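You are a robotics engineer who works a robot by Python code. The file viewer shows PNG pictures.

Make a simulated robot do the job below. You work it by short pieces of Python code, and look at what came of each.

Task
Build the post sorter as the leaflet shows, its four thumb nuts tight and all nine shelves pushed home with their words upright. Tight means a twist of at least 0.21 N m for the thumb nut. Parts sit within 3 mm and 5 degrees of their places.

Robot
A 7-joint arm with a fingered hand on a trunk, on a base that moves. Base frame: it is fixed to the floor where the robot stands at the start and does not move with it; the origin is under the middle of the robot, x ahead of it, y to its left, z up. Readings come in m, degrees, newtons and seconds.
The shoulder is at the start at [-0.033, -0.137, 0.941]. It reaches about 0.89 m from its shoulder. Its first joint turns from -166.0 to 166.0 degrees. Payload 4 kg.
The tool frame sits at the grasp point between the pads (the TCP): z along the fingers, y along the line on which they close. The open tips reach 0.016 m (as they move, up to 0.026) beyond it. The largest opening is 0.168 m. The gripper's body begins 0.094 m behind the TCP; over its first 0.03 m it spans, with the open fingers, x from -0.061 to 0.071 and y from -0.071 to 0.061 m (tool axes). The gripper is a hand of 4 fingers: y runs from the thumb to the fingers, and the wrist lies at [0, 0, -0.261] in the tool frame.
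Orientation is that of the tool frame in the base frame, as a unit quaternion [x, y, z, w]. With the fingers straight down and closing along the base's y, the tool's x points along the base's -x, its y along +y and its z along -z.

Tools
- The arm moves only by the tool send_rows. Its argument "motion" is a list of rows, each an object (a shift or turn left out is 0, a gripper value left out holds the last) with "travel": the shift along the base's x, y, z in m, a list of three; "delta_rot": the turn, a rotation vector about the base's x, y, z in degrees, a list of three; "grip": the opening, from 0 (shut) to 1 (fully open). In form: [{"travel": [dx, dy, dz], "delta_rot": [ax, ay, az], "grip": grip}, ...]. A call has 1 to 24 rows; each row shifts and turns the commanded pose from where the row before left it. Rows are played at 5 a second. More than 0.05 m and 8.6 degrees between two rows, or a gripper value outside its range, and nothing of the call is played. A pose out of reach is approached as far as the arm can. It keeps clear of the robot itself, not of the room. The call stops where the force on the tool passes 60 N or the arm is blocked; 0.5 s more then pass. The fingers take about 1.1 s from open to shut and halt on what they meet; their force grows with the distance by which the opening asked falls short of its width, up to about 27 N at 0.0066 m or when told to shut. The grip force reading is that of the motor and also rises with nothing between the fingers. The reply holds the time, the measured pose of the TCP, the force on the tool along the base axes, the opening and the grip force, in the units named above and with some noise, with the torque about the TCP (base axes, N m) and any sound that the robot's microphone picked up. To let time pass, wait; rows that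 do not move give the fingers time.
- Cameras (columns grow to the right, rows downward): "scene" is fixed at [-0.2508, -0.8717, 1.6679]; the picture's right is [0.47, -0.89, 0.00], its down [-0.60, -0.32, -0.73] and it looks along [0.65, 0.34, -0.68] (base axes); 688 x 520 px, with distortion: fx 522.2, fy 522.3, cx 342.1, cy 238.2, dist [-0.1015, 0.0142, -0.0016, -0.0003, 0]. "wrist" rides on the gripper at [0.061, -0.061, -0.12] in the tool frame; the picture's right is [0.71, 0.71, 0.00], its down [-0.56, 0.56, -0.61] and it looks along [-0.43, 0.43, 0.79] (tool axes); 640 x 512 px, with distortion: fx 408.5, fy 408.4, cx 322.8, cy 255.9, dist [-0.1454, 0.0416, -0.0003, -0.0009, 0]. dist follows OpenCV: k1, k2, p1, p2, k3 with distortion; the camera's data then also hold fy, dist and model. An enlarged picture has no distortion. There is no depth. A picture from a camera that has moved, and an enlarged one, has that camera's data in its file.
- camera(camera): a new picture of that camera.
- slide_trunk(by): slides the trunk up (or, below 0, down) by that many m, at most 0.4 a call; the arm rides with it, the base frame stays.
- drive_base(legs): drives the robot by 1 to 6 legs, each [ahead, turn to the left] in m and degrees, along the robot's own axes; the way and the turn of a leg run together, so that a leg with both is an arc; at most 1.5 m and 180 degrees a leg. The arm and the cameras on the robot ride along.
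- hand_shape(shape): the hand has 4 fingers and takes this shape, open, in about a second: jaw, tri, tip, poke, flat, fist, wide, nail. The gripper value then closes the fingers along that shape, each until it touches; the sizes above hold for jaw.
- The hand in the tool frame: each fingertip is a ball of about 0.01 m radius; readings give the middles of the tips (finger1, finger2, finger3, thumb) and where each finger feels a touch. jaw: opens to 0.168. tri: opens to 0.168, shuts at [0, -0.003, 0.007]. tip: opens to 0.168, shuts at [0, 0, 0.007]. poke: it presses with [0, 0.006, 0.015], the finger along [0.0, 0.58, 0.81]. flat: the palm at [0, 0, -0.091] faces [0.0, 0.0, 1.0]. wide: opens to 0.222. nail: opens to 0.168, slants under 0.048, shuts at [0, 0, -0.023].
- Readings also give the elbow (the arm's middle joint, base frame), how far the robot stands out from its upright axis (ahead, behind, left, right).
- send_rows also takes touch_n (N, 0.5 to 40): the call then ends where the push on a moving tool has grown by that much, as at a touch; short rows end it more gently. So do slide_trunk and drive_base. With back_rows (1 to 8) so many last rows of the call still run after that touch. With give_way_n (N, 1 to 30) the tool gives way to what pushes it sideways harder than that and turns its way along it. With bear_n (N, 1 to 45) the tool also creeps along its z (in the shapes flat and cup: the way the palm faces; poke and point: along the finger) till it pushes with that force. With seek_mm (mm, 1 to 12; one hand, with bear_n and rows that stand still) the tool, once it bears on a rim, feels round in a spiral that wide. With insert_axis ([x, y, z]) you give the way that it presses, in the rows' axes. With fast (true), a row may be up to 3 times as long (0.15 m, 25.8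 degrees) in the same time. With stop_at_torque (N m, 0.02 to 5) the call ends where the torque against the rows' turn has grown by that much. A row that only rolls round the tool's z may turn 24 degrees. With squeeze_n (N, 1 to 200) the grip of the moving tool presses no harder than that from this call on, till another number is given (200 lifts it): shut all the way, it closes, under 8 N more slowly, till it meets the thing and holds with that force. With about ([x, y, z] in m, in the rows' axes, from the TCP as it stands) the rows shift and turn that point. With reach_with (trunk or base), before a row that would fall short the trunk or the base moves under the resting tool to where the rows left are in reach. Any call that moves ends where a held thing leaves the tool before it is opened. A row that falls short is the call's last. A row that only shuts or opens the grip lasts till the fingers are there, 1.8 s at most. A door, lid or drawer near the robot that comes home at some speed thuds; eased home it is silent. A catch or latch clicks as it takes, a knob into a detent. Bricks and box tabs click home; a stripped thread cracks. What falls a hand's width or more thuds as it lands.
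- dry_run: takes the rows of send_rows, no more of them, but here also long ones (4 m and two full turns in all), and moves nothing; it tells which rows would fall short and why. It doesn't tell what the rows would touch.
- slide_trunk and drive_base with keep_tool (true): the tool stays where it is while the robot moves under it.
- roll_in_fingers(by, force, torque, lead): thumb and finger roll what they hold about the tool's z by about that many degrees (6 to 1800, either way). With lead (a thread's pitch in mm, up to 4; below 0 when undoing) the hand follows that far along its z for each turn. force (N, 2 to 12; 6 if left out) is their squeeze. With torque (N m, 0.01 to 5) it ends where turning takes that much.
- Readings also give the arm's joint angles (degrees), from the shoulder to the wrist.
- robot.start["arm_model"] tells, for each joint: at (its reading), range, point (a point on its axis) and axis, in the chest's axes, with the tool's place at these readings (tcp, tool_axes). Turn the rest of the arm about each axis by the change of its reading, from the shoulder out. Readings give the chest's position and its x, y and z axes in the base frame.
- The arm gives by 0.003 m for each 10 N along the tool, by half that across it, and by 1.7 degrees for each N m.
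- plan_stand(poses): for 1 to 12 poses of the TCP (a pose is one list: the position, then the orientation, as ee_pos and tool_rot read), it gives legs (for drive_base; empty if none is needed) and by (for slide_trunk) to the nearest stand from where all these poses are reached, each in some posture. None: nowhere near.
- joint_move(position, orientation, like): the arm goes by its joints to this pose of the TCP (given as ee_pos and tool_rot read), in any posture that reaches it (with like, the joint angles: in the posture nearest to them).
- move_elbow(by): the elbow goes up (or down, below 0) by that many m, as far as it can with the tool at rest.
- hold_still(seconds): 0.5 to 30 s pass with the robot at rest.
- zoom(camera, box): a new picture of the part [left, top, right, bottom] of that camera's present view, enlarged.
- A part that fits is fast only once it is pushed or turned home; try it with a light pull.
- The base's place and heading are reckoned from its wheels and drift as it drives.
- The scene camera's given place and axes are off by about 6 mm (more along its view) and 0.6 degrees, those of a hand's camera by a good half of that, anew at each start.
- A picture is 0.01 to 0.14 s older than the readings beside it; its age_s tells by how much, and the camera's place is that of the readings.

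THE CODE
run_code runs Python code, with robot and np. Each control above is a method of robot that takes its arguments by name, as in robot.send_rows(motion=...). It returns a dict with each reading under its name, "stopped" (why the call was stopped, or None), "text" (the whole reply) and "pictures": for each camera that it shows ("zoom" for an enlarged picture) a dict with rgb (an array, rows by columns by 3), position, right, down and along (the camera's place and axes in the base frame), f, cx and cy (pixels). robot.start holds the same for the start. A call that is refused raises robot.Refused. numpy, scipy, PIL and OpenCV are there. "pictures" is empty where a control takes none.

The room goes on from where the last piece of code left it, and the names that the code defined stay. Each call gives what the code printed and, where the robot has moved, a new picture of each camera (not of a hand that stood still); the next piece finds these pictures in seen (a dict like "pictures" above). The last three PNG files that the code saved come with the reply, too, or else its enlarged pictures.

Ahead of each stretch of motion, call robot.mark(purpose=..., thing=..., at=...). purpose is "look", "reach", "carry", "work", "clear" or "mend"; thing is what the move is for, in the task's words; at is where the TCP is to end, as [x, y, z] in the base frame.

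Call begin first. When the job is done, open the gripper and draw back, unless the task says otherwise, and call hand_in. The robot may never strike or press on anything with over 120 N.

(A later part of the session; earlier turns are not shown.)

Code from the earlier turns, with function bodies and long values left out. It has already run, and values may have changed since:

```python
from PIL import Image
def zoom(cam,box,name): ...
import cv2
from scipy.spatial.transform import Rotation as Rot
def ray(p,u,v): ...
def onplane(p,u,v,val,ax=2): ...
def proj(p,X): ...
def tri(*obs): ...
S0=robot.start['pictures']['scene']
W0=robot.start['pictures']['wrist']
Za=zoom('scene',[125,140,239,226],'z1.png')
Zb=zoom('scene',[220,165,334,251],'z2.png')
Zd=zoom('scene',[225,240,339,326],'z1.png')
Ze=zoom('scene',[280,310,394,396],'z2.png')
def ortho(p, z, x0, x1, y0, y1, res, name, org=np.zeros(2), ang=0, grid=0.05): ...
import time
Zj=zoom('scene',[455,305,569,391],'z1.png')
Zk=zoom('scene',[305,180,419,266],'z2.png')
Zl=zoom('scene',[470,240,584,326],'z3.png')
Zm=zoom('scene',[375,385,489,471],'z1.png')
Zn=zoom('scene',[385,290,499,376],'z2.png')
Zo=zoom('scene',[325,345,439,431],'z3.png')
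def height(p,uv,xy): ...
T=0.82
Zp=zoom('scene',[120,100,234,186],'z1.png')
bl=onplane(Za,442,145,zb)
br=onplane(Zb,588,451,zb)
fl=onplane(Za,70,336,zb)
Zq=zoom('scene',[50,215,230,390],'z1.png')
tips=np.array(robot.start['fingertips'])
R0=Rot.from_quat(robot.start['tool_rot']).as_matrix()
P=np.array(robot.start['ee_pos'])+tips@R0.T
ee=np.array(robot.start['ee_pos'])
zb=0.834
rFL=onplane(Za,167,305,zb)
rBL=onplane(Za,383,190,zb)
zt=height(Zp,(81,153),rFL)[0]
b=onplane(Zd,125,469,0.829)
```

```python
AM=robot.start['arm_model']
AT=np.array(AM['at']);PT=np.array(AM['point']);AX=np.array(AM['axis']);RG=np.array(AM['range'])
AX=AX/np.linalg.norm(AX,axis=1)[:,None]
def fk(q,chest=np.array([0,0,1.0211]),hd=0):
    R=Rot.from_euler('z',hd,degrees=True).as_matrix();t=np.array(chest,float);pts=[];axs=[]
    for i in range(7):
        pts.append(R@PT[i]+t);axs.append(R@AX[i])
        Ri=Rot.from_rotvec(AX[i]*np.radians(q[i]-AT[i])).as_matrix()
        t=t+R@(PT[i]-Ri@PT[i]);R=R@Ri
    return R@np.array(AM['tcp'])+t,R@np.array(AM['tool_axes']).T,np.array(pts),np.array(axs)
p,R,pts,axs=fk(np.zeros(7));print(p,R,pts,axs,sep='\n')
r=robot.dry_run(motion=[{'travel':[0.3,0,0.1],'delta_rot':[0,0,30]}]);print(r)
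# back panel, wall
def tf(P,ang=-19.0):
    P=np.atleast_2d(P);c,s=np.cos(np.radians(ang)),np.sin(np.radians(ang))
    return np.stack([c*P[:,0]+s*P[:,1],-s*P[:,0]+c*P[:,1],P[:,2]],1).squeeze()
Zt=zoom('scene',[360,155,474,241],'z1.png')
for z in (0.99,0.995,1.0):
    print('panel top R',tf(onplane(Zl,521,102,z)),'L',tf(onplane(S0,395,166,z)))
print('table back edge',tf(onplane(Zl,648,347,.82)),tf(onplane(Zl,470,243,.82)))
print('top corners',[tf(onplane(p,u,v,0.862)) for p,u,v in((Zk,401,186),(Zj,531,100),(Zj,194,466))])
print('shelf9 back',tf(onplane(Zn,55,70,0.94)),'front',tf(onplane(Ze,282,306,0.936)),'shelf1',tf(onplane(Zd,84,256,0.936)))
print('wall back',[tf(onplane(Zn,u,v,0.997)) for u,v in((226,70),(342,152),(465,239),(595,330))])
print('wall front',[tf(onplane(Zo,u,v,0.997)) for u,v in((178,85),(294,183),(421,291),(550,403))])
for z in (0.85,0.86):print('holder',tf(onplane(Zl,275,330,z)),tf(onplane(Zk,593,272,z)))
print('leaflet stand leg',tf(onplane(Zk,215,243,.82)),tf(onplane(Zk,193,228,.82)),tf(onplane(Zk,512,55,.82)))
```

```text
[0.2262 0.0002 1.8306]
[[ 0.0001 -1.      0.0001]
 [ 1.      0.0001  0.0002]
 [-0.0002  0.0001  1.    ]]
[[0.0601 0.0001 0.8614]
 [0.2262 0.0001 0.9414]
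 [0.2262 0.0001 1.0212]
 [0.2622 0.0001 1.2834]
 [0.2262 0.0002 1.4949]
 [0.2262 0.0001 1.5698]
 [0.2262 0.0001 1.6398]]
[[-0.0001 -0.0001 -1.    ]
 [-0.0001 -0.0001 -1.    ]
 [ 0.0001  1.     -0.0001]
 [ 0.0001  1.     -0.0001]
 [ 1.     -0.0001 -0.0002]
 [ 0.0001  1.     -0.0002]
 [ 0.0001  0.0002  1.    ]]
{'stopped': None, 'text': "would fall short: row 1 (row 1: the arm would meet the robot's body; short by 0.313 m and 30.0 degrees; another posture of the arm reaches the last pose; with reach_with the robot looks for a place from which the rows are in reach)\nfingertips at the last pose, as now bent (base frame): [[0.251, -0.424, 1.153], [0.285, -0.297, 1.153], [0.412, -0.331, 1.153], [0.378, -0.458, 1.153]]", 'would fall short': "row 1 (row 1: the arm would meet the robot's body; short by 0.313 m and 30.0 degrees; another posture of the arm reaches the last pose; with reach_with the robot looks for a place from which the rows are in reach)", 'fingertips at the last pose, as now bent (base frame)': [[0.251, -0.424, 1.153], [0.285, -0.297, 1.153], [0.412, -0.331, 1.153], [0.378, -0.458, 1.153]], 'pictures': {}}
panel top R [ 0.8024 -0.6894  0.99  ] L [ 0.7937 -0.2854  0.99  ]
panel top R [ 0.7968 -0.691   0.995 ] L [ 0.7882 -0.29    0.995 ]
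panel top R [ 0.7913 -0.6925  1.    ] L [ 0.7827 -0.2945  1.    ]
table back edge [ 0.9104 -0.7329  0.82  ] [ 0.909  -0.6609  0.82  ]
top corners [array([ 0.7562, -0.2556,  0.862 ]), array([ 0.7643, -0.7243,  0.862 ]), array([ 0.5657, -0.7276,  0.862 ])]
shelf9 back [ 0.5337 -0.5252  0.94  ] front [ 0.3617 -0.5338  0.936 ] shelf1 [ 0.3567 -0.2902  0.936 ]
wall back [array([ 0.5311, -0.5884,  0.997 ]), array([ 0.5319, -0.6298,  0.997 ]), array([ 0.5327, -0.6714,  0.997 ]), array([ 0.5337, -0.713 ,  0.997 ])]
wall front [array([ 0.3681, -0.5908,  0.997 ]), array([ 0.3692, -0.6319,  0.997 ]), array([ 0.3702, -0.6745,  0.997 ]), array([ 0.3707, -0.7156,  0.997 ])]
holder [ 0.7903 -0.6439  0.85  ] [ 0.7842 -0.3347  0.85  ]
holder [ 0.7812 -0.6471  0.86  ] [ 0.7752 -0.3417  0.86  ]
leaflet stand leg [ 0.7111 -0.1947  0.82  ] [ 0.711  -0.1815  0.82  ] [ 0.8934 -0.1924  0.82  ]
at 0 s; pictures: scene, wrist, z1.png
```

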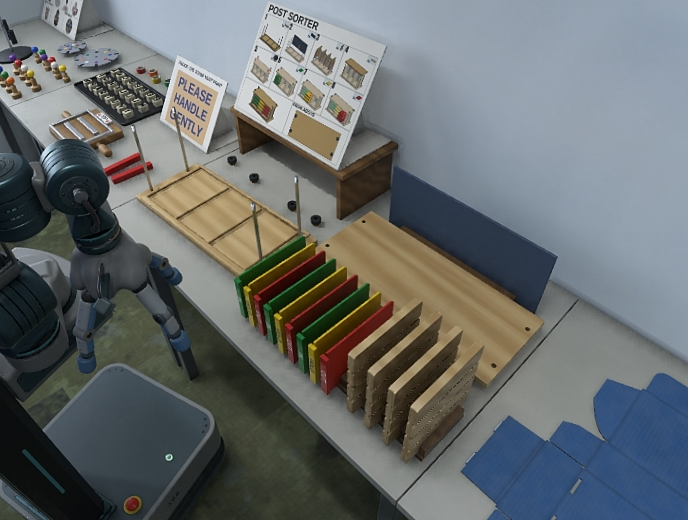

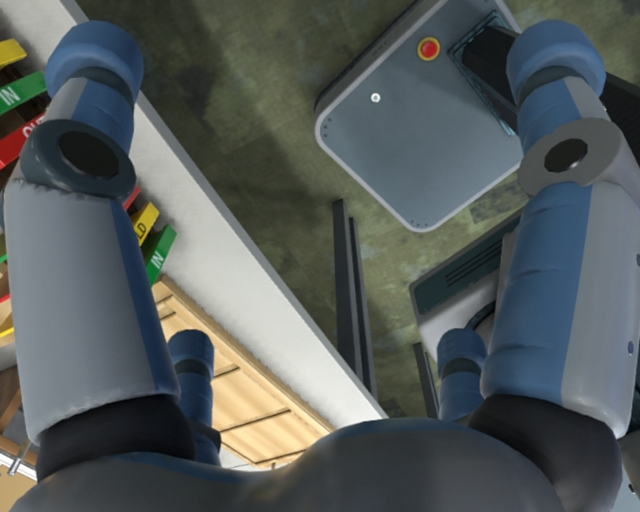

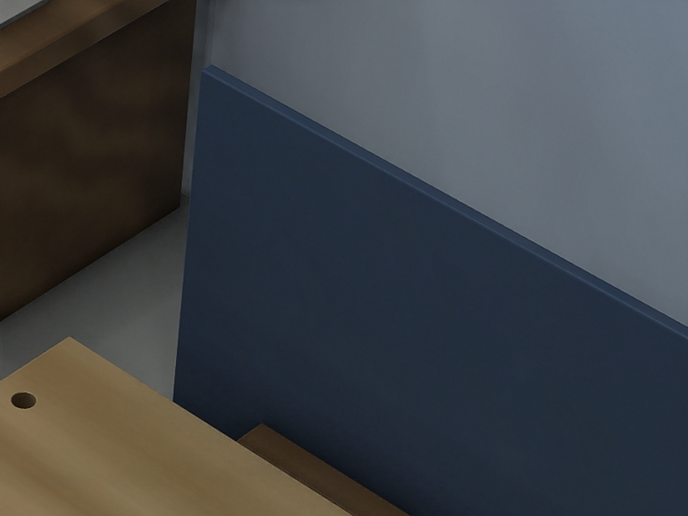

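```python
Zu=zoom('scene',[0,120,260,420],'z1.png')
im=Zu['rgb'].copy()
p,R,pts,axs=fk(AT)
def circ(c,ax,r,n=40):
    a=np.cross(ax,[0.3,0.5,0.8]);a/=np.linalg.norm(a);b=np.cross(ax,a)
    t=np.linspace(0,2*np.pi,n);return c+r*(np.outer(np.cos(t),a)+np.outer(np.sin(t),b))
def poly(im,p,P,col=(255,0,255),closed=False,off=(0,0)):
    uv=proj(p,P)+np.array(off);cv2.polylines(im,[np.round(uv*16).astype(np.int32)],closed,col,1,cv2.LINE_AA,4)
for i,(c,a) in enumerate(zip(pts,axs)):
    poly(im,Zu,circ(c,a,0.05),off=(-6,-2));poly(im,Zu,[c-0.05*a,c+0.05*a],(255,255,0),off=(-6,-2))
    u,v=proj(Zu,c)[0];cv2.putText(im,str(i+1),(int(u),int(v)),0,0.6,(0,255,0),2)
Image.fromarray(cv2.resize(im,None,fx=1.5,fy=1.5)).save('z1.png')
Zv=zoom('scene',[0,330,240,520],'z2.png')
```

```text
at 0 s; pictures: z1.png, z2.png
```

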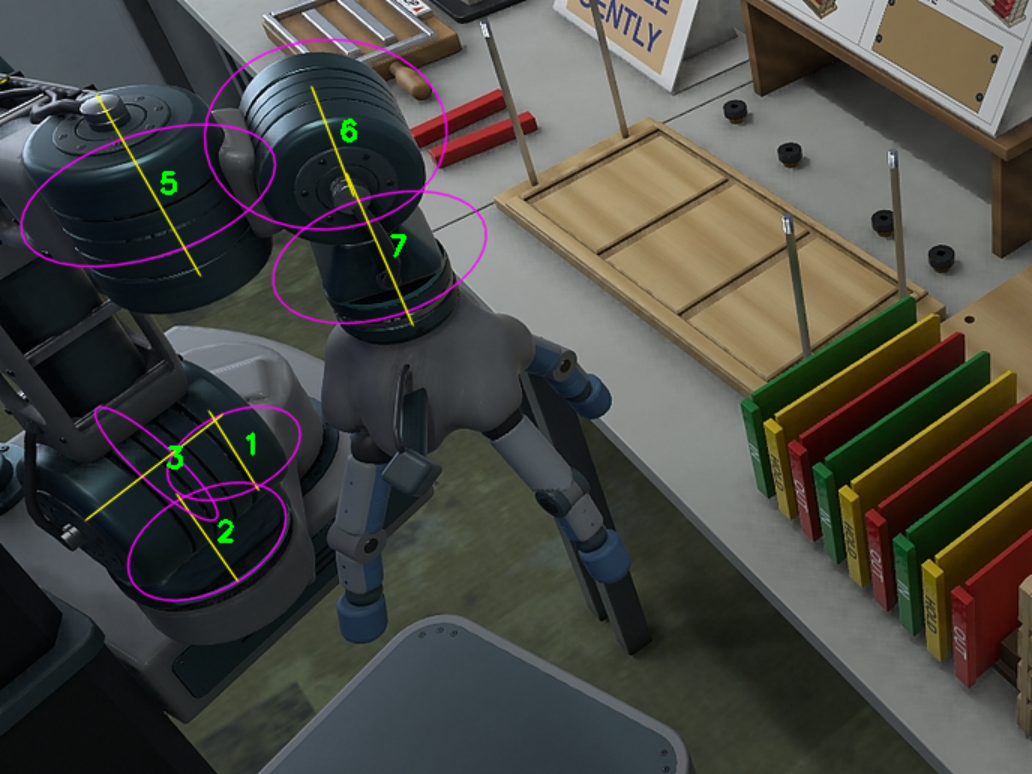

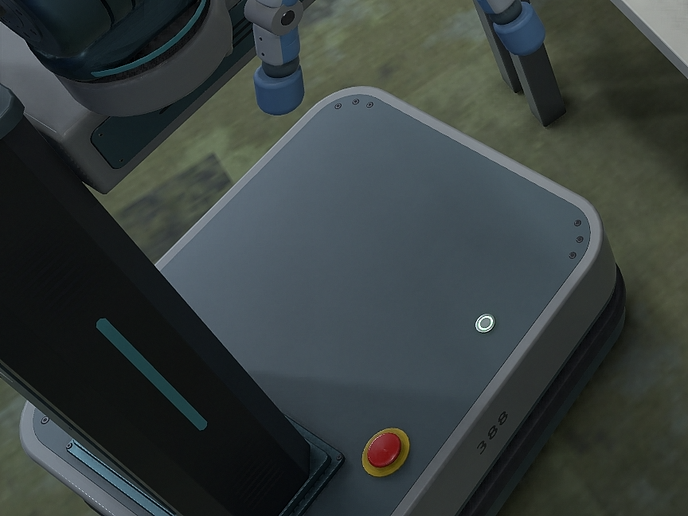

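```python
from scipy.optimize import least_squares
TA=-18.0
def Rz(a): return Rot.from_euler('z',a,degrees=True).as_matrix()
def T2B(a,b,z): return Rz(TA)@np.array([a,b,z])
def B2T(P): return (np.atleast_2d(P)@Rz(TA)).squeeze()
def Rdown(camaz):
    # fingers down; hand camera lies at azimuth camaz (deg, base frame) from the TCP
    return Rz(camaz-225)@np.diag([-1.,1,-1])
def ik(P,R,chest,hd,q0,w=1e-4):
    def f(q):
        p,Rq,_,_=fk(q,chest,hd)
        return np.r_[p-P,0.2*Rot.from_matrix(Rq@R.T).as_rotvec(),w*np.radians(q-q0)]
    s=least_squares(f,np.clip(q0,RG[:,0]+1,RG[:,1]-1),bounds=(RG[:,0],RG[:,1]),x_scale=30,max_nfev=80)
    return s.x,np.linalg.norm(s.fun[:6])
print(B2T(np.array([[0.470,-0.157,0],[0.4703,0.0723,0],[0.5822,0.042,0],[0.3616,-0.3558,0],[0.4735,-0.3845,0]])))
nuts=[onplane(Za,643,116,0.84),onplane(Zb,207,66,0.84),onplane(Zb,437,233,0.84),onplane(Zb,577,319,0.84)];print(B2T(np.array(nuts)))
print(B2T(onplane(Zl,521,102,0.995)),B2T(onplane(Zt,204,70,0.995)))
keys=dict(panel=(0.785,-0.477,1.03,180),panelset=(0.58,0.0,1.03,180),wall4=(0.44,-0.70,1.03,90),wall1=(0.44,-0.575,1.06,90),wallL=(0.485,0.195,1.05,90),wallR=(0.51,-0.2,1.05,90),nutL=(0.655,0.2,0.83,180),rodBL=(0.54,0.225,1.07,180),rodFR=(0.455,-0.227,1.07,180),top=(0.655,-0.48,0.9,135),topset=(0.495,0,1.08,135))
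for j1p in ((0.16,-0.26),(0.17,-0.25)):
  J=T2B(*j1p,0);hd=np.degrees(np.arctan2(J[1],J[0]));C=J-0.06*np.array([np.cos(np.radians(hd)),np.sin(np.radians(hd)),0])+[0,0,1.1]
  print(j1p,hd,C)
  for k,(a,b,z,az) in keys.items():
    P=T2B(a,b,z);az0=np.degrees(np.arctan2(*(P-J)[[1,0]]))
    q,e=ik(P,Rdown(az+TA),C,hd,np.array([hd-az0,0,40,40,0,90,0.]));print(k,q.round(0),round(e,4))
```

```text
[[ 0.4955 -0.0041  0.    ]
 [ 0.4249  0.2141  0.    ]
 [ 0.5407  0.2199  0.    ]
 [ 0.4539 -0.2266  0.    ]
 [ 0.5691 -0.2194  0.    ]]
[[ 0.6581  0.1804  0.84  ]
 [ 0.6523  0.0689  0.84  ]
 [ 0.6495 -0.0931  0.84  ]
 [ 0.6545 -0.175   0.84  ]]
[ 0.7847 -0.7048  0.995 ] [ 0.7806 -0.3027  0.995 ]
(0.16, -0.26) -76.3924977537511 [ 0.0577 -0.2384  1.1   ]
panel [-35.  -2.  46.  44. -23.  90. -43.] 0.0
panelset [-74. -24.   5. 106.   0.  69.  -6.] 0.0
wall4 [ 17. -26.  11.  98.  -0.  71.  -5.] 0.0
wall1 [ -3. -12. -14. 120.  -0.  74.   1.] 0.0
wallL [-135.   30.   20.   82.    0.   78.   91.] 0.0
wallR [-87.  34. -26. 131.   0.  75.  40.] 0.0
nutL [-101.    0.   59.   61.    0.   60.   -2.] 0.0
rodBL [-112.    2.   30.   63.    0.   87.    6.] 0.0
rodFR [-42. -46. -38. 135.   0.  83. -15.] 0.0
top [-20. -20.  25. 106.   0.  49. -18.] 0.0
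topset [-108.   20.  -13.  115.    0.   78.   30.] 0.0
(0.17, -0.25) -73.78429786756261 [ 0.0677 -0.2327  1.1   ]
panel [-29.  -5.  46.  44. -33.  90. -35.] 0.0
panelset [-72. -22.   1. 110.   0.  69.  -6.] 0.0
wall4 [ 25. -31.  13.  96.  -0.  71.  -5.] 0.0
wall1 [  1. -10. -14. 119.  -0.  74.  -1.] 0.0
wallL [-133.   31.   17.   87.    0.   77.   91.] 0.0
wallR [-83.  34. -28. 133.  -0.  75.  38.] 0.0
nutL [-98.  -1.  56.  68.   0.  57.  -2.] 0.0
rodBL [-109.    2.   26.   69.    0.   85.    7.] 0.0
rodFR [-44. -38. -43. 137.   0.  86. -20.] 0.0
top [-14. -23.  25. 107.   0.  48. -18.] 0.0
topset [-106.   21.  -16.  117.    0.   79.   29.] 0.0
at 0 s; pictures: none, as the robot has not moved
```

```python
LOG=[];PICS={}
def keep(r):
    global last
    if 'ee_pos' in r: last=r
    LOG.append({k:v for k,v in r.items() if k!='pictures'});return r
def show(r=None):
    r=r or last
    print('t',r['clock'],'stop',r['stopped'],'T',B2T(np.array(r['ee_pos'])),'F',r['contact_force'],'M',r['torque'],'w',r['gripper_width'],'gf',r['grip_force'],'q',r['joint angles'],'chest z',r['chest position'][2])
robot.mark(purpose='reach',thing='back panel',at=T2B(0.783,-0.503,0.975).round(3).tolist())
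r=keep(robot.drive_base(legs=[[0,-76.4],[0.245,0]]));print(r['text'])
r=keep(robot.slide_trunk(by=0.08));print(r['text'])
```

```text
clock: 8.4
ee_pos: [-0.3337, -0.2182, 1.0602]
tool_rot: [0.614, 0.789, -0.001, 0.001]
contact_force: [-0.7, -0.6, -1.0]
torque: [0.0, -0.03, 0.02]
gripper_width: 0.1679
grip_force: 0.0
shape: jaw
fingertips: [[0.0929, -0.0006, 0.0067], [0.0001, 0.0934, 0.0069], [-0.0926, 0.0007, 0.007], [0.0007, -0.0933, 0.0064]]
joint angles: [124.0, -33.9, -10.2, 100.2, -58.9, 90.0, -121.2]
elbow: [-0.1064, -0.0964, 1.2866]
trunk travel left (down, up): [-0.505, 0.085]
robot x, y, heading: [0.0237, -0.0942, -76.0]
stands out: [0.259, 0.257, 0.267, 0.482]
chest position: [0.0245, -0.0962, 1.02]
chest axes: [[0.2445, -0.9696, 0.0001], [0.9696, 0.2445, 0.0001], [-0.0001, 0.0001, 1.0]]
stops so far: 1
stopped in leg 2: the robot was blocked (the scanner: something stands in the base's way); the commanded pose is now the measured one
clock: 9.9
ee_pos: [-0.333, -0.2195, 1.1399]
tool_rot: [0.614, 0.789, -0.001, 0.001]
contact_force: [0.3, 0.4, -0.5]
torque: [0.01, 0.01, 0.02]
gripper_width: 0.1679
grip_force: 0.0
shape: jaw
fingertips: [[0.0929, -0.0006, 0.0067], [0.0001, 0.0934, 0.0069], [-0.0926, 0.0007, 0.007], [0.0007, -0.0933, 0.0064]]
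joint angles: [123.9, -33.7, -10.1, 100.2, -59.1, 89.9, -121.2]
elbow: [-0.1073, -0.094, 1.3658]
trunk travel left (down, up): [-0.585, 0.005]
robot x, y, heading: [0.0237, -0.0943, -76.0]
stands out: [0.259, 0.257, 0.267, 0.482]
chest position: [0.0241, -0.0954, 1.0997]
chest axes: [[0.2445, -0.9696, 0.0002], [0.9696, 0.2445, 0.0], [-0.0001, 0.0002, 1.0]]
stops so far: 1
at 10 s; pictures: scene, wrist
```

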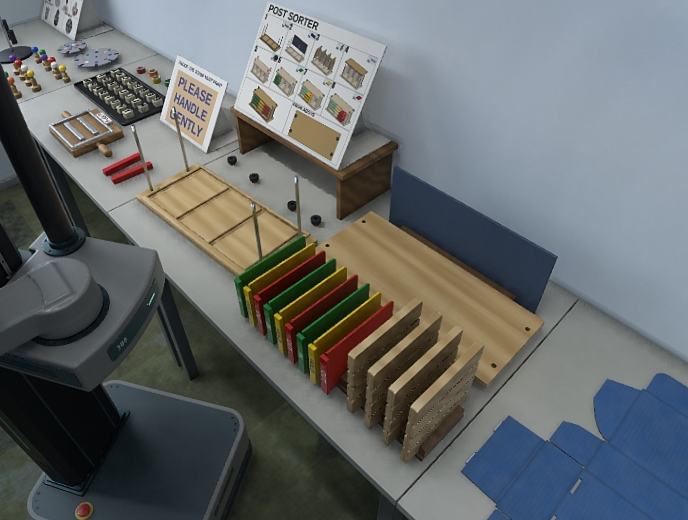

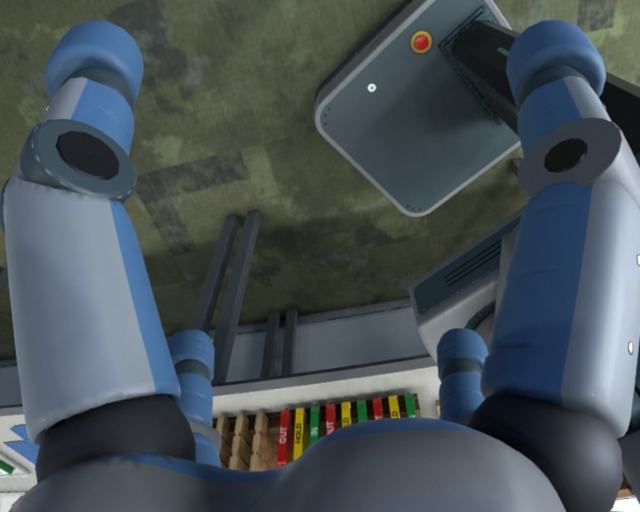

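```python
Zw=zoom('scene',[0,170,260,420],'z1.png')
C=np.array(last['chest position']);hd=last['robot x, y, heading'][2]
S1=seen['scene']
for n,uv in dict(frontleft=(157,252),frontleft2=(163,283),frontright=(80,372),mast=(66,247),j1=(75,325),left=(100,238),backleft=(35,240)).items():
    for z in (0.935,):
        X=onplane(S1,*uv,z);print(n,Rz(-hd)@(X-C),B2T(X))
print(B2T(C))
```

```text
frontleft [ 0.1459  0.1797 -0.1647] [ 0.2821 -0.1118  0.935 ]
frontleft2 [ 0.1984  0.1058 -0.1647] [ 0.2473 -0.1955  0.935 ]
frontright [ 0.1558 -0.1106 -0.1647] [ 0.0411 -0.274   0.935 ]
mast [-0.0505  0.1459 -0.1647] [0.1493 0.0368 0.935 ]
j1 [ 0.0898 -0.0268 -0.1647] [ 0.0772 -0.1737  0.935 ]
left [ 0.0057  0.188  -0.1647] [0.2148 0.0115 0.935 ]
backleft [-0.1315  0.1477 -0.1647] [0.1079 0.1065 0.935 ]
[ 0.0524 -0.0833  1.0997]
at 10 s; pictures: z1.png
```

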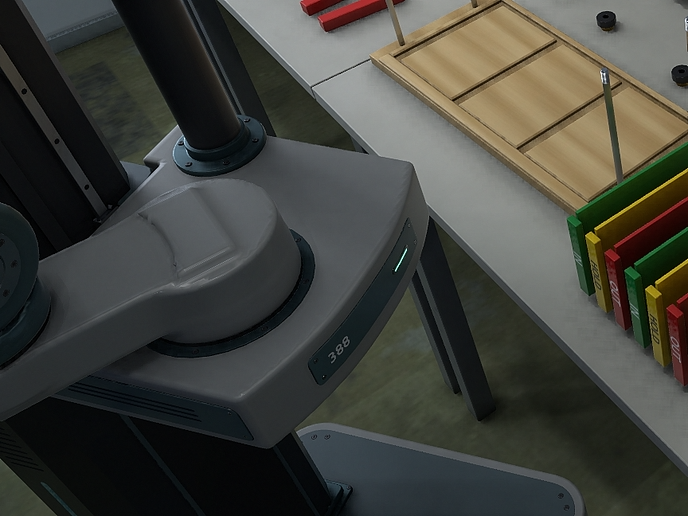

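```python
for z in (0.92,0.93,0.94):
    X=onplane(Zw,262,410,z);print(z,Rz(-hd)@(X-C),height(Zw,(268,447),X))
    X=onplane(Zw,412,163,z);print('  FL',Rz(-hd)@(X-C),B2T(X),height(Zw,(429,215),X))
    print('  ring',[ (Rz(-hd)@(onplane(Zw,u,v,z)-C))[:2] for u,v in((314,265),(215,357),(290,232),(155,345))])
    print('  front',[ (Rz(-hd)@(onplane(Zw,u,v,z)-C))[:2] for u,v in((405,215),(365,285),(310,355))])
print('edge',B2T(onplane(Zw,312,90,0.82)),B2T(onplane(Zw,680,465,0.82)))
Wn=seen['wrist']
X,e=tri((Wn,411,291),(Zw,268,447));print(X,e,Rz(-hd)@(X-C))
X,e=tri((Wn,419,322),(Zw,262,410));print(X,e,Rz(-hd)@(X-C))
```

```text
0.92 [ 0.1555 -0.1021 -0.1797] (np.float64(0.8739990396403412), np.float64(0.010965222085947857))
  FL [ 0.1319  0.1964 -0.1797] [ 0.2888 -0.0911  0.92  ] (np.float64(0.8401590618589768), np.float64(0.0008449330351939548))
  ring [array([0.1097, 0.0484]), array([ 0.084 , -0.0651]), array([0.0633, 0.0802]), array([ 0.0245, -0.0666])]
  front [array([0.1616, 0.1274]), array([0.1694, 0.0382]), array([ 0.1636, -0.0435])]
0.93 [ 0.1626 -0.1068 -0.1697] (np.float64(0.8846141079697926), np.float64(0.010818608607061023))
  FL [ 0.1393  0.1877 -0.1697] [ 0.2854 -0.102   0.93  ] (np.float64(0.8512265967986882), np.float64(0.0008336356286531007))
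  ring [array([0.1174, 0.0417]), array([ 0.092 , -0.0703]), array([0.0717, 0.073 ]), array([ 0.0333, -0.0718])]
  front [array([0.1686, 0.1196]), array([0.1763, 0.0316]), array([ 0.1706, -0.049 ])]
0.94 [ 0.1697 -0.1115 -0.1597] (np.float64(0.8952291762992436), np.float64(0.010671995128174173))
  FL [ 0.1467  0.179  -0.1597] [ 0.2819 -0.1129  0.94  ] (np.float64(0.8622941317383995), np.float64(0.0008223382221122466))
  ring [array([0.1251, 0.0349]), array([ 0.1001, -0.0755]), array([0.08  , 0.0659]), array([ 0.0422, -0.077 ])]
  front [array([0.1756, 0.1118]), array([0.1833, 0.025 ]), array([ 0.1775, -0.0545])]
edge [0.2996 0.2285 0.82  ] [ 0.2978 -0.5046  0.82  ]
[-0.0437 -0.2617  0.8711] [0.004, 0.004] [ 0.145  -0.106  -0.2286]
[-0.0328 -0.2637  0.916 ] [0.0042, 0.0042] [ 0.1496 -0.0959 -0.1837]
at 10 s; pictures: none, as the robot has not moved
```

```python
r=keep(robot.drive_base(legs=[[0,-36],[0.125,0],[0.085,94]]));print(r['text']);print(B2T(np.array(r['chest position'])))
```

```text
clock: 16.9
ee_pos: [-0.0721, -0.6517, 1.1406]
tool_rot: [0.148, 0.989, -0.001, 0.001]
contact_force: [-0.2, -1.4, -0.8]
torque: [0.02, -0.03, 0.03]
gripper_width: 0.1679
grip_force: 0.0
shape: jaw
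fingertips: [[0.0929, -0.0006, 0.0067], [0.0001, 0.0934, 0.0069], [-0.0926, 0.0007, 0.007], [0.0007, -0.0933, 0.0064]]
joint angles: [124.1, -34.0, -10.0, 100.0, -59.3, 90.0, -120.8]
elbow: [-0.0573, -0.3949, 1.3663]
trunk travel left (down, up): [-0.584, 0.006]
robot x, y, heading: [0.0105, -0.2846, -16.9]
stands out: [0.257, 0.264, 0.267, 0.482]
chest position: [0.0089, -0.2821, 1.1008]
chest axes: [[0.9563, -0.2924, 0.0004], [0.2924, 0.9563, 0.0001], [-0.0004, 0.0, 1.0]]
stops so far: 1
[ 0.0956 -0.2655  1.1008]
at 17 s; pictures: scene, wrist
```

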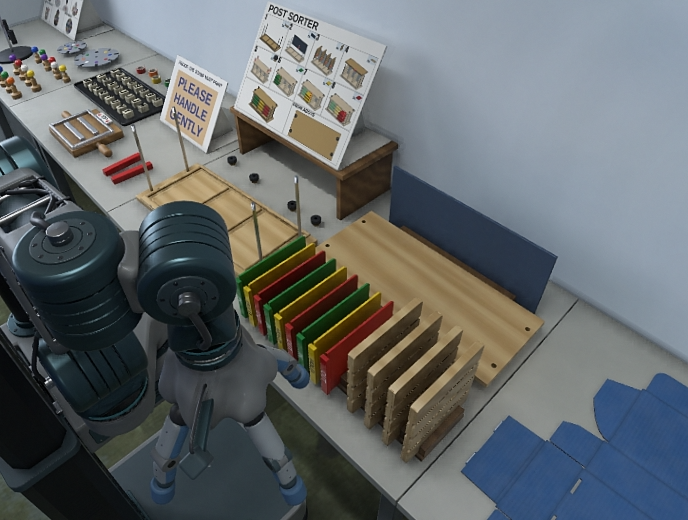

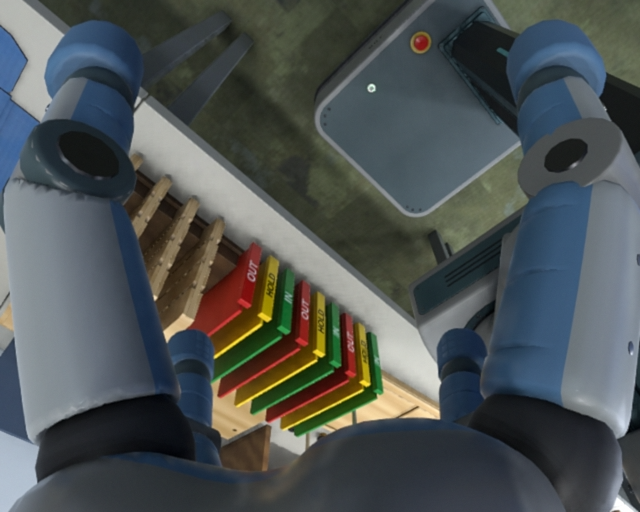

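```python
import pickle
def mosaic(cam,scale=4,box=None):
    W,H=(640,512) if cam=='wrist' else (688,520)
    base=robot.camera(camera=cam)['pictures'][cam]
    l,t,r_,b=box or (0,0,W,H)
    tw,th=W/scale*0.98,H/scale*0.98
    nx=max(1,int(np.ceil((r_-l)/(tw*0.86))));ny=max(1,int(np.ceil((b-t)/(th*0.86))))
    xs=np.linspace(l,max(l,r_-tw),nx);ys=np.linspace(t,max(t,b-th),ny)
    tiles=[robot.zoom(camera=cam,box=[int(x),int(y),int(x+tw),int(y+th)])['pictures']['zoom'] for y in ys for x in xs]
    F=base['f']*scale
    ex=np.array([[-p['cx']/p['f'],-p['cy']/p['f'],(p['rgb'].shape[1]-1-p['cx'])/p['f'],(p['rgb'].shape[0]-1-p['cy'])/p['f']] for p in tiles])
    cx,cy=np.round(-ex[:,0].min()*F),np.round(-ex[:,1].min()*F);w=int(ex[:,2].max()*F+cx);h=int(ex[:,3].max()*F+cy)
    acc=np.zeros((h,w,3),np.float32);wt=np.zeros((h,w),np.float32)
    for p in tiles:
        s=F/p['f'];M=np.array([[s,0,cx-s*p['cx']],[0,s,cy-s*p['cy']]])
        hh,ww=p['rgb'].shape[:2];m=np.minimum.outer(np.minimum(np.arange(hh),np.arange(hh)[::-1]),np.minimum(np.arange(ww),np.arange(ww)[::-1])).astype(np.float32)
        m=cv2.warpAffine(m,M,(w,h));acc+=cv2.warpAffine(p['rgb'].astype(np.float32),M,(w,h),flags=cv2.INTER_CUBIC)*m[...,None];wt+=m
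    out=dict(rgb=np.clip(acc/np.maximum(wt,1e-3)[...,None],0,255).astype(np.uint8),f=F,cx=cx,cy=cy)
    for k in ('position','right','down','along'): out[k]=np.mean([p[k] for p in tiles],0)
    out['spread']=np.std([p['position'] for p in tiles],0);out['read']={k:v for k,v in last.items() if k not in('pictures','text')}
    return out
def crop(p,box=None,name='z1.png',size=1000,gain=1.0,ticks=True,im=None):
    im=p['rgb'] if im is None else im
    l,t,r_,b=[int(v) for v in (box or (0,0,im.shape[1],im.shape[0]))]
    s=size/max(r_-l,b-t);M=np.array([[s,0,-l*s],[0,s,-t*s]])
    src=im if s>=0.8 else cv2.GaussianBlur(im,(0,0),0.4/s)
    c=cv2.warpAffine(src,M,(int((r_-l)*s),int((b-t)*s)),flags=cv2.INTER_CUBIC)
    if gain!=1: c=(255*(c/255.)**(1/gain)).astype(np.uint8)
    if ticks:
        st=[x for x in (5,10,20,50,100,200,500) if x*s>=70][0]
        for u in range(int(np.ceil(l/st)*st),r_,st): x=int((u-l)*s);cv2.line(c,(x,0),(x,7),(255,0,255),1);cv2.putText(c,str(u),(x-14,19),0,0.4,(255,0,255),1)
        for v in range(int(np.ceil(t/st)*st),b,st): y=int((v-t)*s);cv2.line(c,(0,y),(7,y),(255,0,255),1);cv2.putText(c,str(v),(9,y+4),0,0.4,(255,0,255),1)
    if name: Image.fromarray(c).save(name)
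    return c
t0=time.time()
PICS['w1']=mosaic('wrist',4,(100,120,460,460));print(time.time()-t0,PICS['w1']['rgb'].shape,PICS['w1']['spread'])
PICS['s1']=mosaic('scene',4,(120,90,580,520));print(time.time()-t0,PICS['s1']['rgb'].shape)
crop(PICS['w1'],name='z1.png');crop(PICS['s1'],name='z2.png')
print(robot.camera(camera='wrist').keys())
```

```text
13.5788254737854 (1462, 1561, 3) [0. 0. 0.]
31.928234338760376 (1804, 1977, 3)
dict_keys(['stopped', 'text', 'taken', 'pictures'])
at 17 s; pictures: z1.png, z2.png
```

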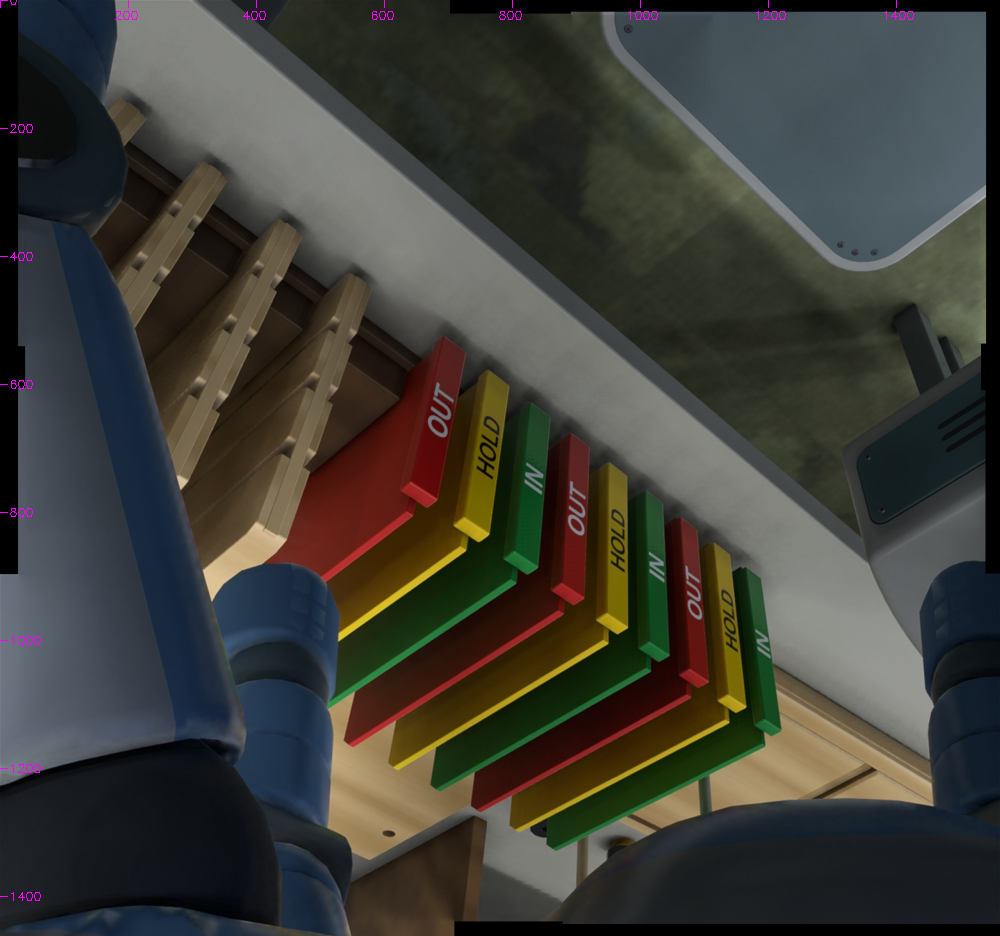

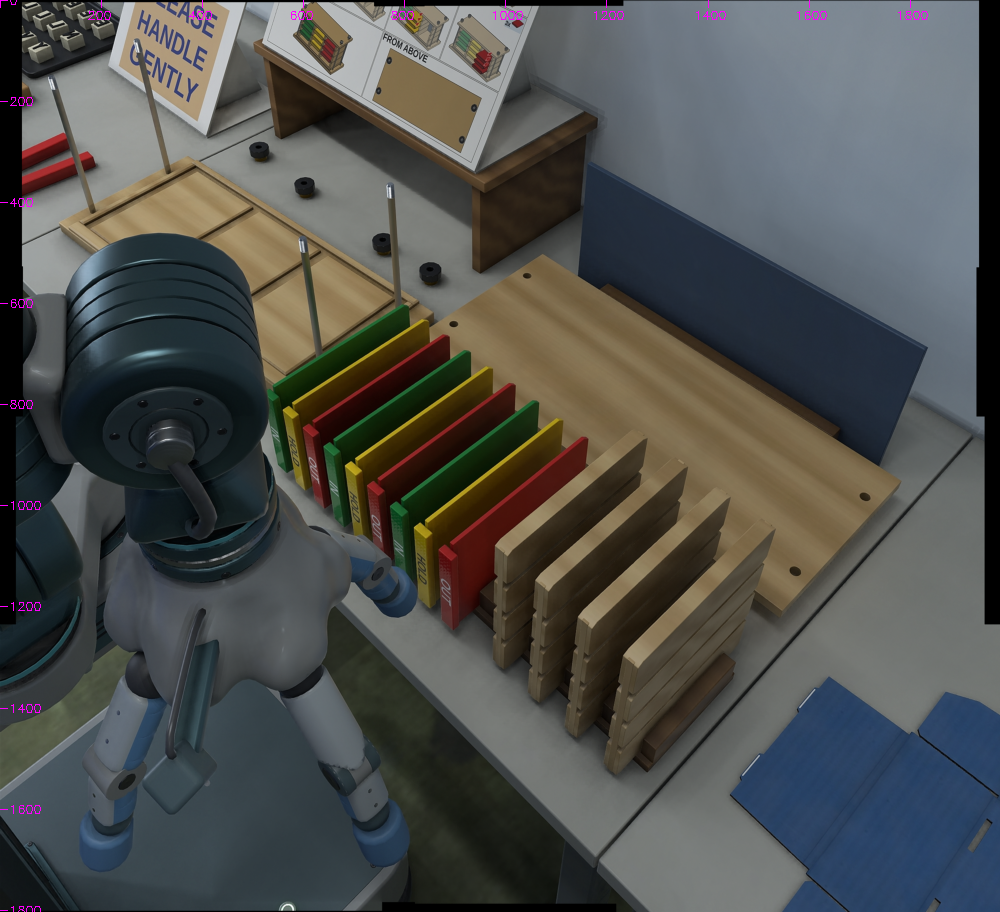

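```python
from scipy.spatial.transform import Slerp
def pose(r=None):
    r=r or last;return np.array(r['ee_pos']),Rot.from_quat(r['tool_rot']).as_matrix()
def campose_tool(p):
    # tool pose from the hand camera's given place (finer than the rounded quaternion)
    Rc=np.stack([p['right'],p['down'],p['along']],1);Rt=Rc@RC0.T;return np.array(p['position'])-Rt@PC0,Rt
s2=np.sqrt(.5);al=np.array([-0.4350,0.4350,0.7883]);al/=np.linalg.norm(al);ri=np.array([s2,s2,0]);RC0=np.stack([ri,np.cross(al,ri),al],1);PC0=np.array([0.061,-0.061,-0.12])
CMD=None;GRIP=1.0
def rows_to(wps,start=None,step=0.045,ang=8.0,g0=None):
    # wps: (P,R,grip or None[,step]); returns rows from the commanded pose
    P0,R0=start or CMD or pose();g=GRIP if g0 is None else g0;rows=[]
    for w in wps:
        P,R,gg=w[:3];st=w[3] if len(w)>3 else step
        R=R0 if R is None else R;P=P0 if P is None else np.array(P,float)
        rv=np.degrees(Rot.from_matrix(R@R0.T).as_rotvec());d=P-P0
        n=max(1,int(np.ceil(max(np.linalg.norm(d)/st,np.linalg.norm(rv)/ang)-1e-6)))
        for i in range(n):
            row=dict(travel=(d/n).tolist(),delta_rot=(rv/n).tolist())
            if gg is not None: row['grip']=float(g+(gg-g)*(i+1)/n)
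            rows.append(row)
        if gg is not None:g=gg
        P0,R0=P,R
    return rows,(P0,R0),g
def dry(wps,**k):
    rows,_,_=rows_to(wps,step=0.2,ang=30);print('dry:',robot.dry_run(motion=rows[:24])['text'].split('\n')[0])
def go(wps,step=0.045,ang=8.0,still=0,**kw):
    global CMD,GRIP
    rows,end,g=rows_to(wps,step=step,ang=ang);rows+=[{}]*0+[{'travel':[0,0,0]}]*still
    for i in range(0,len(rows),24):
        r=keep(robot.send_rows(motion=rows[i:i+24],**kw))
        if r['stopped']: break
    GRIP=g;CMD=None if r['stopped'] else end
    show(r)
    ex=[l for l in r['text'].split('\n') if l.split(':')[0] not in ('clock','ee_pos','tool_rot','contact_force','torque','gripper_width','grip_force','shape','fingertips','joint angles','elbow','trunk travel left (down, up)','robot x, y, heading','stands out','chest position','chest axes','stops so far')]
    if ex:print('  ',ex)
    P,R=pose(r);print('   err mm',B2T(P-end[0])*1000,'deg',B2T(np.degrees(Rot.from_matrix(R@end[1].T).as_rotvec())))
    return r
def RdT(az): return Rdown(az+TA)
print(campose_tool(PICS['w1']),pose())
v1=(T2B(0.25,-0.63,1.135),RdT(205),None);v1b=(T2B(0.35,-0.56,1.13),RdT(185),None)
v2=(T2B(0.56,-0.50,1.12),RdT(190),None);v3=(T2B(0.783,-0.503,1.03),RdT(180),None)
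dry([v1,v1b,v2,v3])
r=go([v1,v1b])
```

```text
(array([-0.0718, -0.6532,  1.1401]), array([[-0.9562,  0.2929, -0.0009],
       [ 0.2929,  0.9562,  0.0001],
       [ 0.0008, -0.0001, -1.    ]])) (array([-0.0721, -0.6517,  1.1406]), array([[-0.9562,  0.2927,  0.0017],
       [ 0.2927,  0.9562, -0.0023],
       [-0.0023, -0.0017, -1.    ]]))
dry: every row is in reach
t 19.2 stop None T [ 0.3494 -0.5578  1.1263] F [-0.8, 0.7, 0.0] M [0.01, -0.02, 0.01] w 0.1679 gf 0.1 q [80.6, -33.7, -24.0, 114.5, -20.5, 89.6, -75.5] chest z 1.1009
   ["joints allow a turn about the tool's z of: [320.0, -110.0]"]
   err mm [-0.6187  2.1622 -3.7   ] deg [ 0.2249 -0.0437  0.002 ]
at 19 s; pictures: scene, wrist
```

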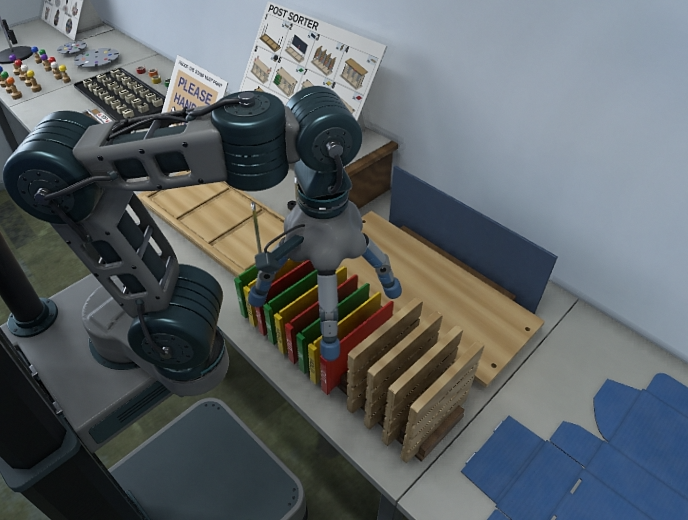

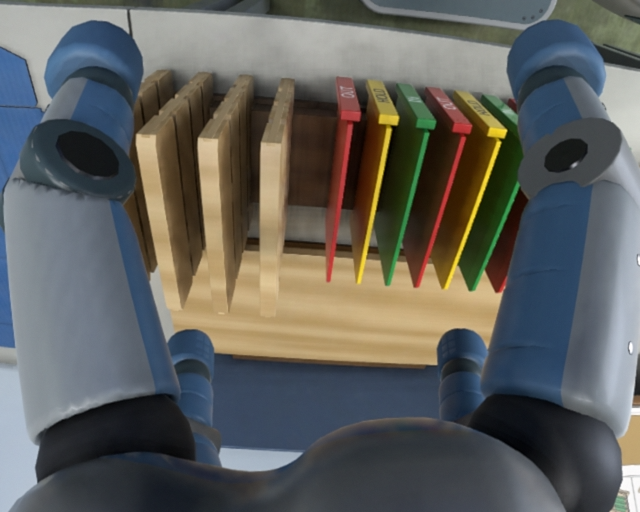

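```python
PICS['w2']=mosaic('wrist',4,(100,30,560,440))
PICS['s2']=mosaic('scene',4,(220,200,420,380))
print(campose_tool(PICS['w2']),B2T(campose_tool(PICS['w2'])[0]),pose())
crop(PICS['w2'],name='z1.png');crop(PICS['w2'],(900,150,1800,1250),name='z2.png',gain=1.3);crop(PICS['w2'],(100,100,1000,1300),name='z3.png',gain=1.2)
```

```text
(array([ 0.1596, -0.6402,  1.1273]), array([[-0.5303,  0.8478, -0.0006],
       [ 0.8478,  0.5302,  0.0044],
       [ 0.0041,  0.0019, -1.    ]])) [ 0.3496 -0.5596  1.1273] (array([ 0.1599, -0.6385,  1.1263]), array([[-0.53  ,  0.848 ,  0.0019],
       [ 0.848 ,  0.5299,  0.0035],
       [ 0.0019,  0.0035, -1.    ]]))
at 19 s; pictures: z1.png, z2.png, z3.png
```

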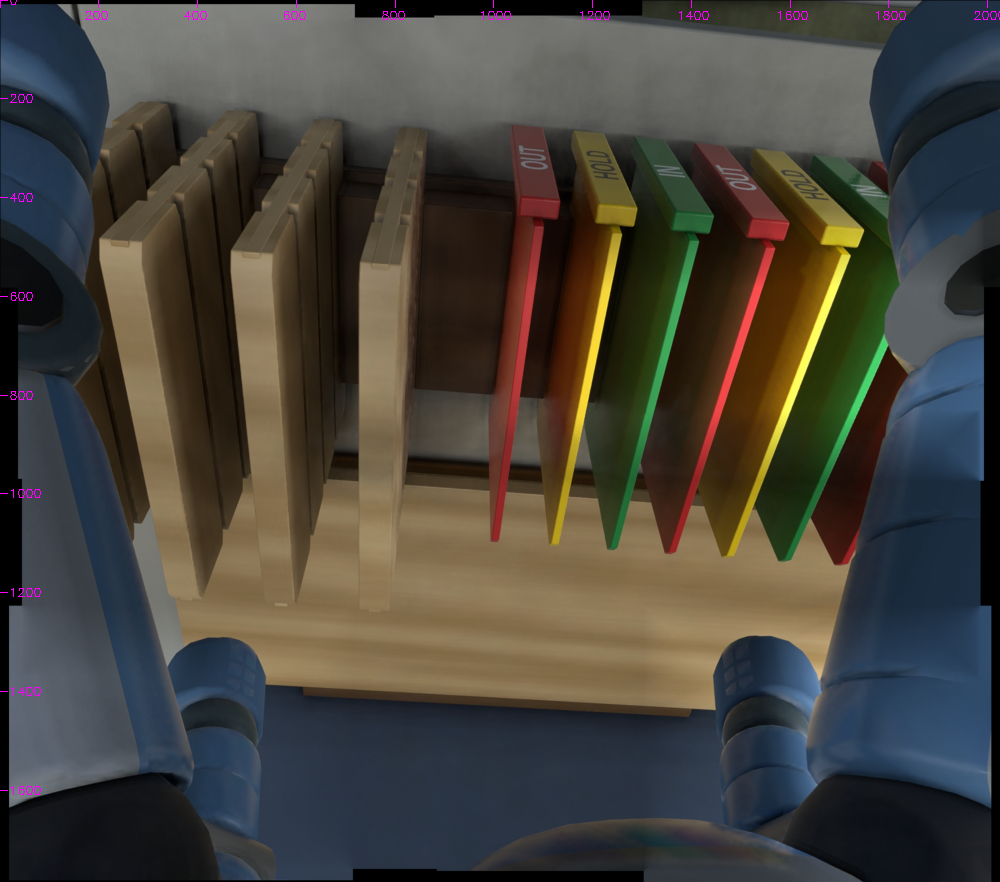

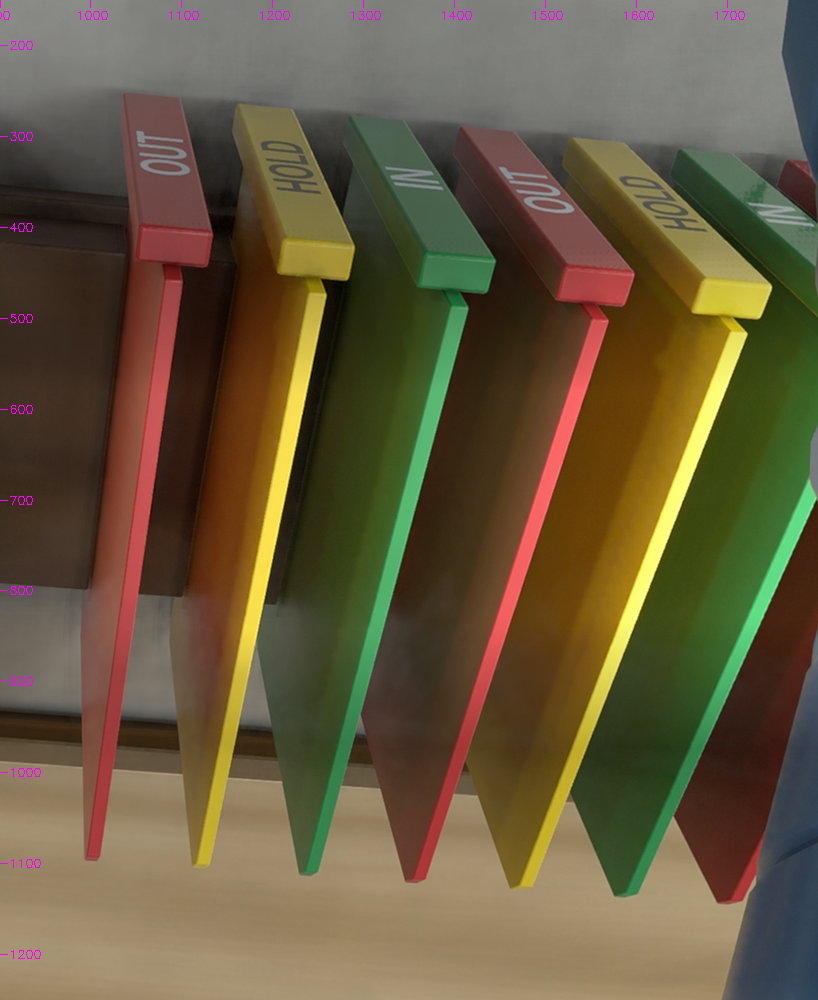

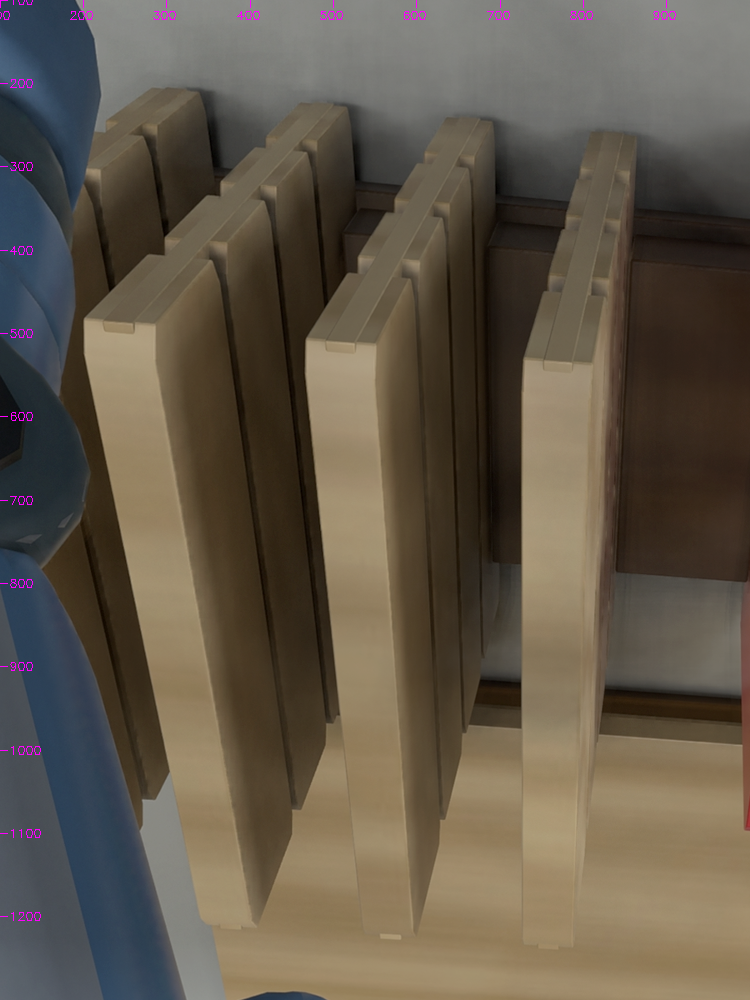

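```python
r=go([(T2B(0.54,-0.47,1.12),RdT(195),None)],still=2)
PICS['w3']=mosaic('wrist',4,(0,0,640,470))
PICS['s3']=mosaic('scene',4,(320,130,520,320))
crop(PICS['w3'],name='z1.png',size=1300);crop(PICS['s3'],name='z2.png')
print(B2T(campose_tool(PICS['w3'])[0]))
```

```text
t 21.6 stop None T [ 0.5416 -0.4689  1.1188] F [-0.6, -0.5, -0.3] M [-0.02, -0.02, -0.01] w 0.1679 gf 0.1 q [48.4, -30.3, -8.1, 102.5, -1.5, 85.8, -75.6] chest z 1.1011
   ['mean force: [0.34, 0.07, 0.03]', "joints allow a turn about the tool's z of: [270.0, -100.0]"]
   err mm [ 1.6012  1.1151 -1.2   ] deg [ 0.2399  0.09   -0.1577]
[ 0.5415 -0.47    1.1184]
at 22 s; pictures: scene, wrist, z1.png, z2.png
```

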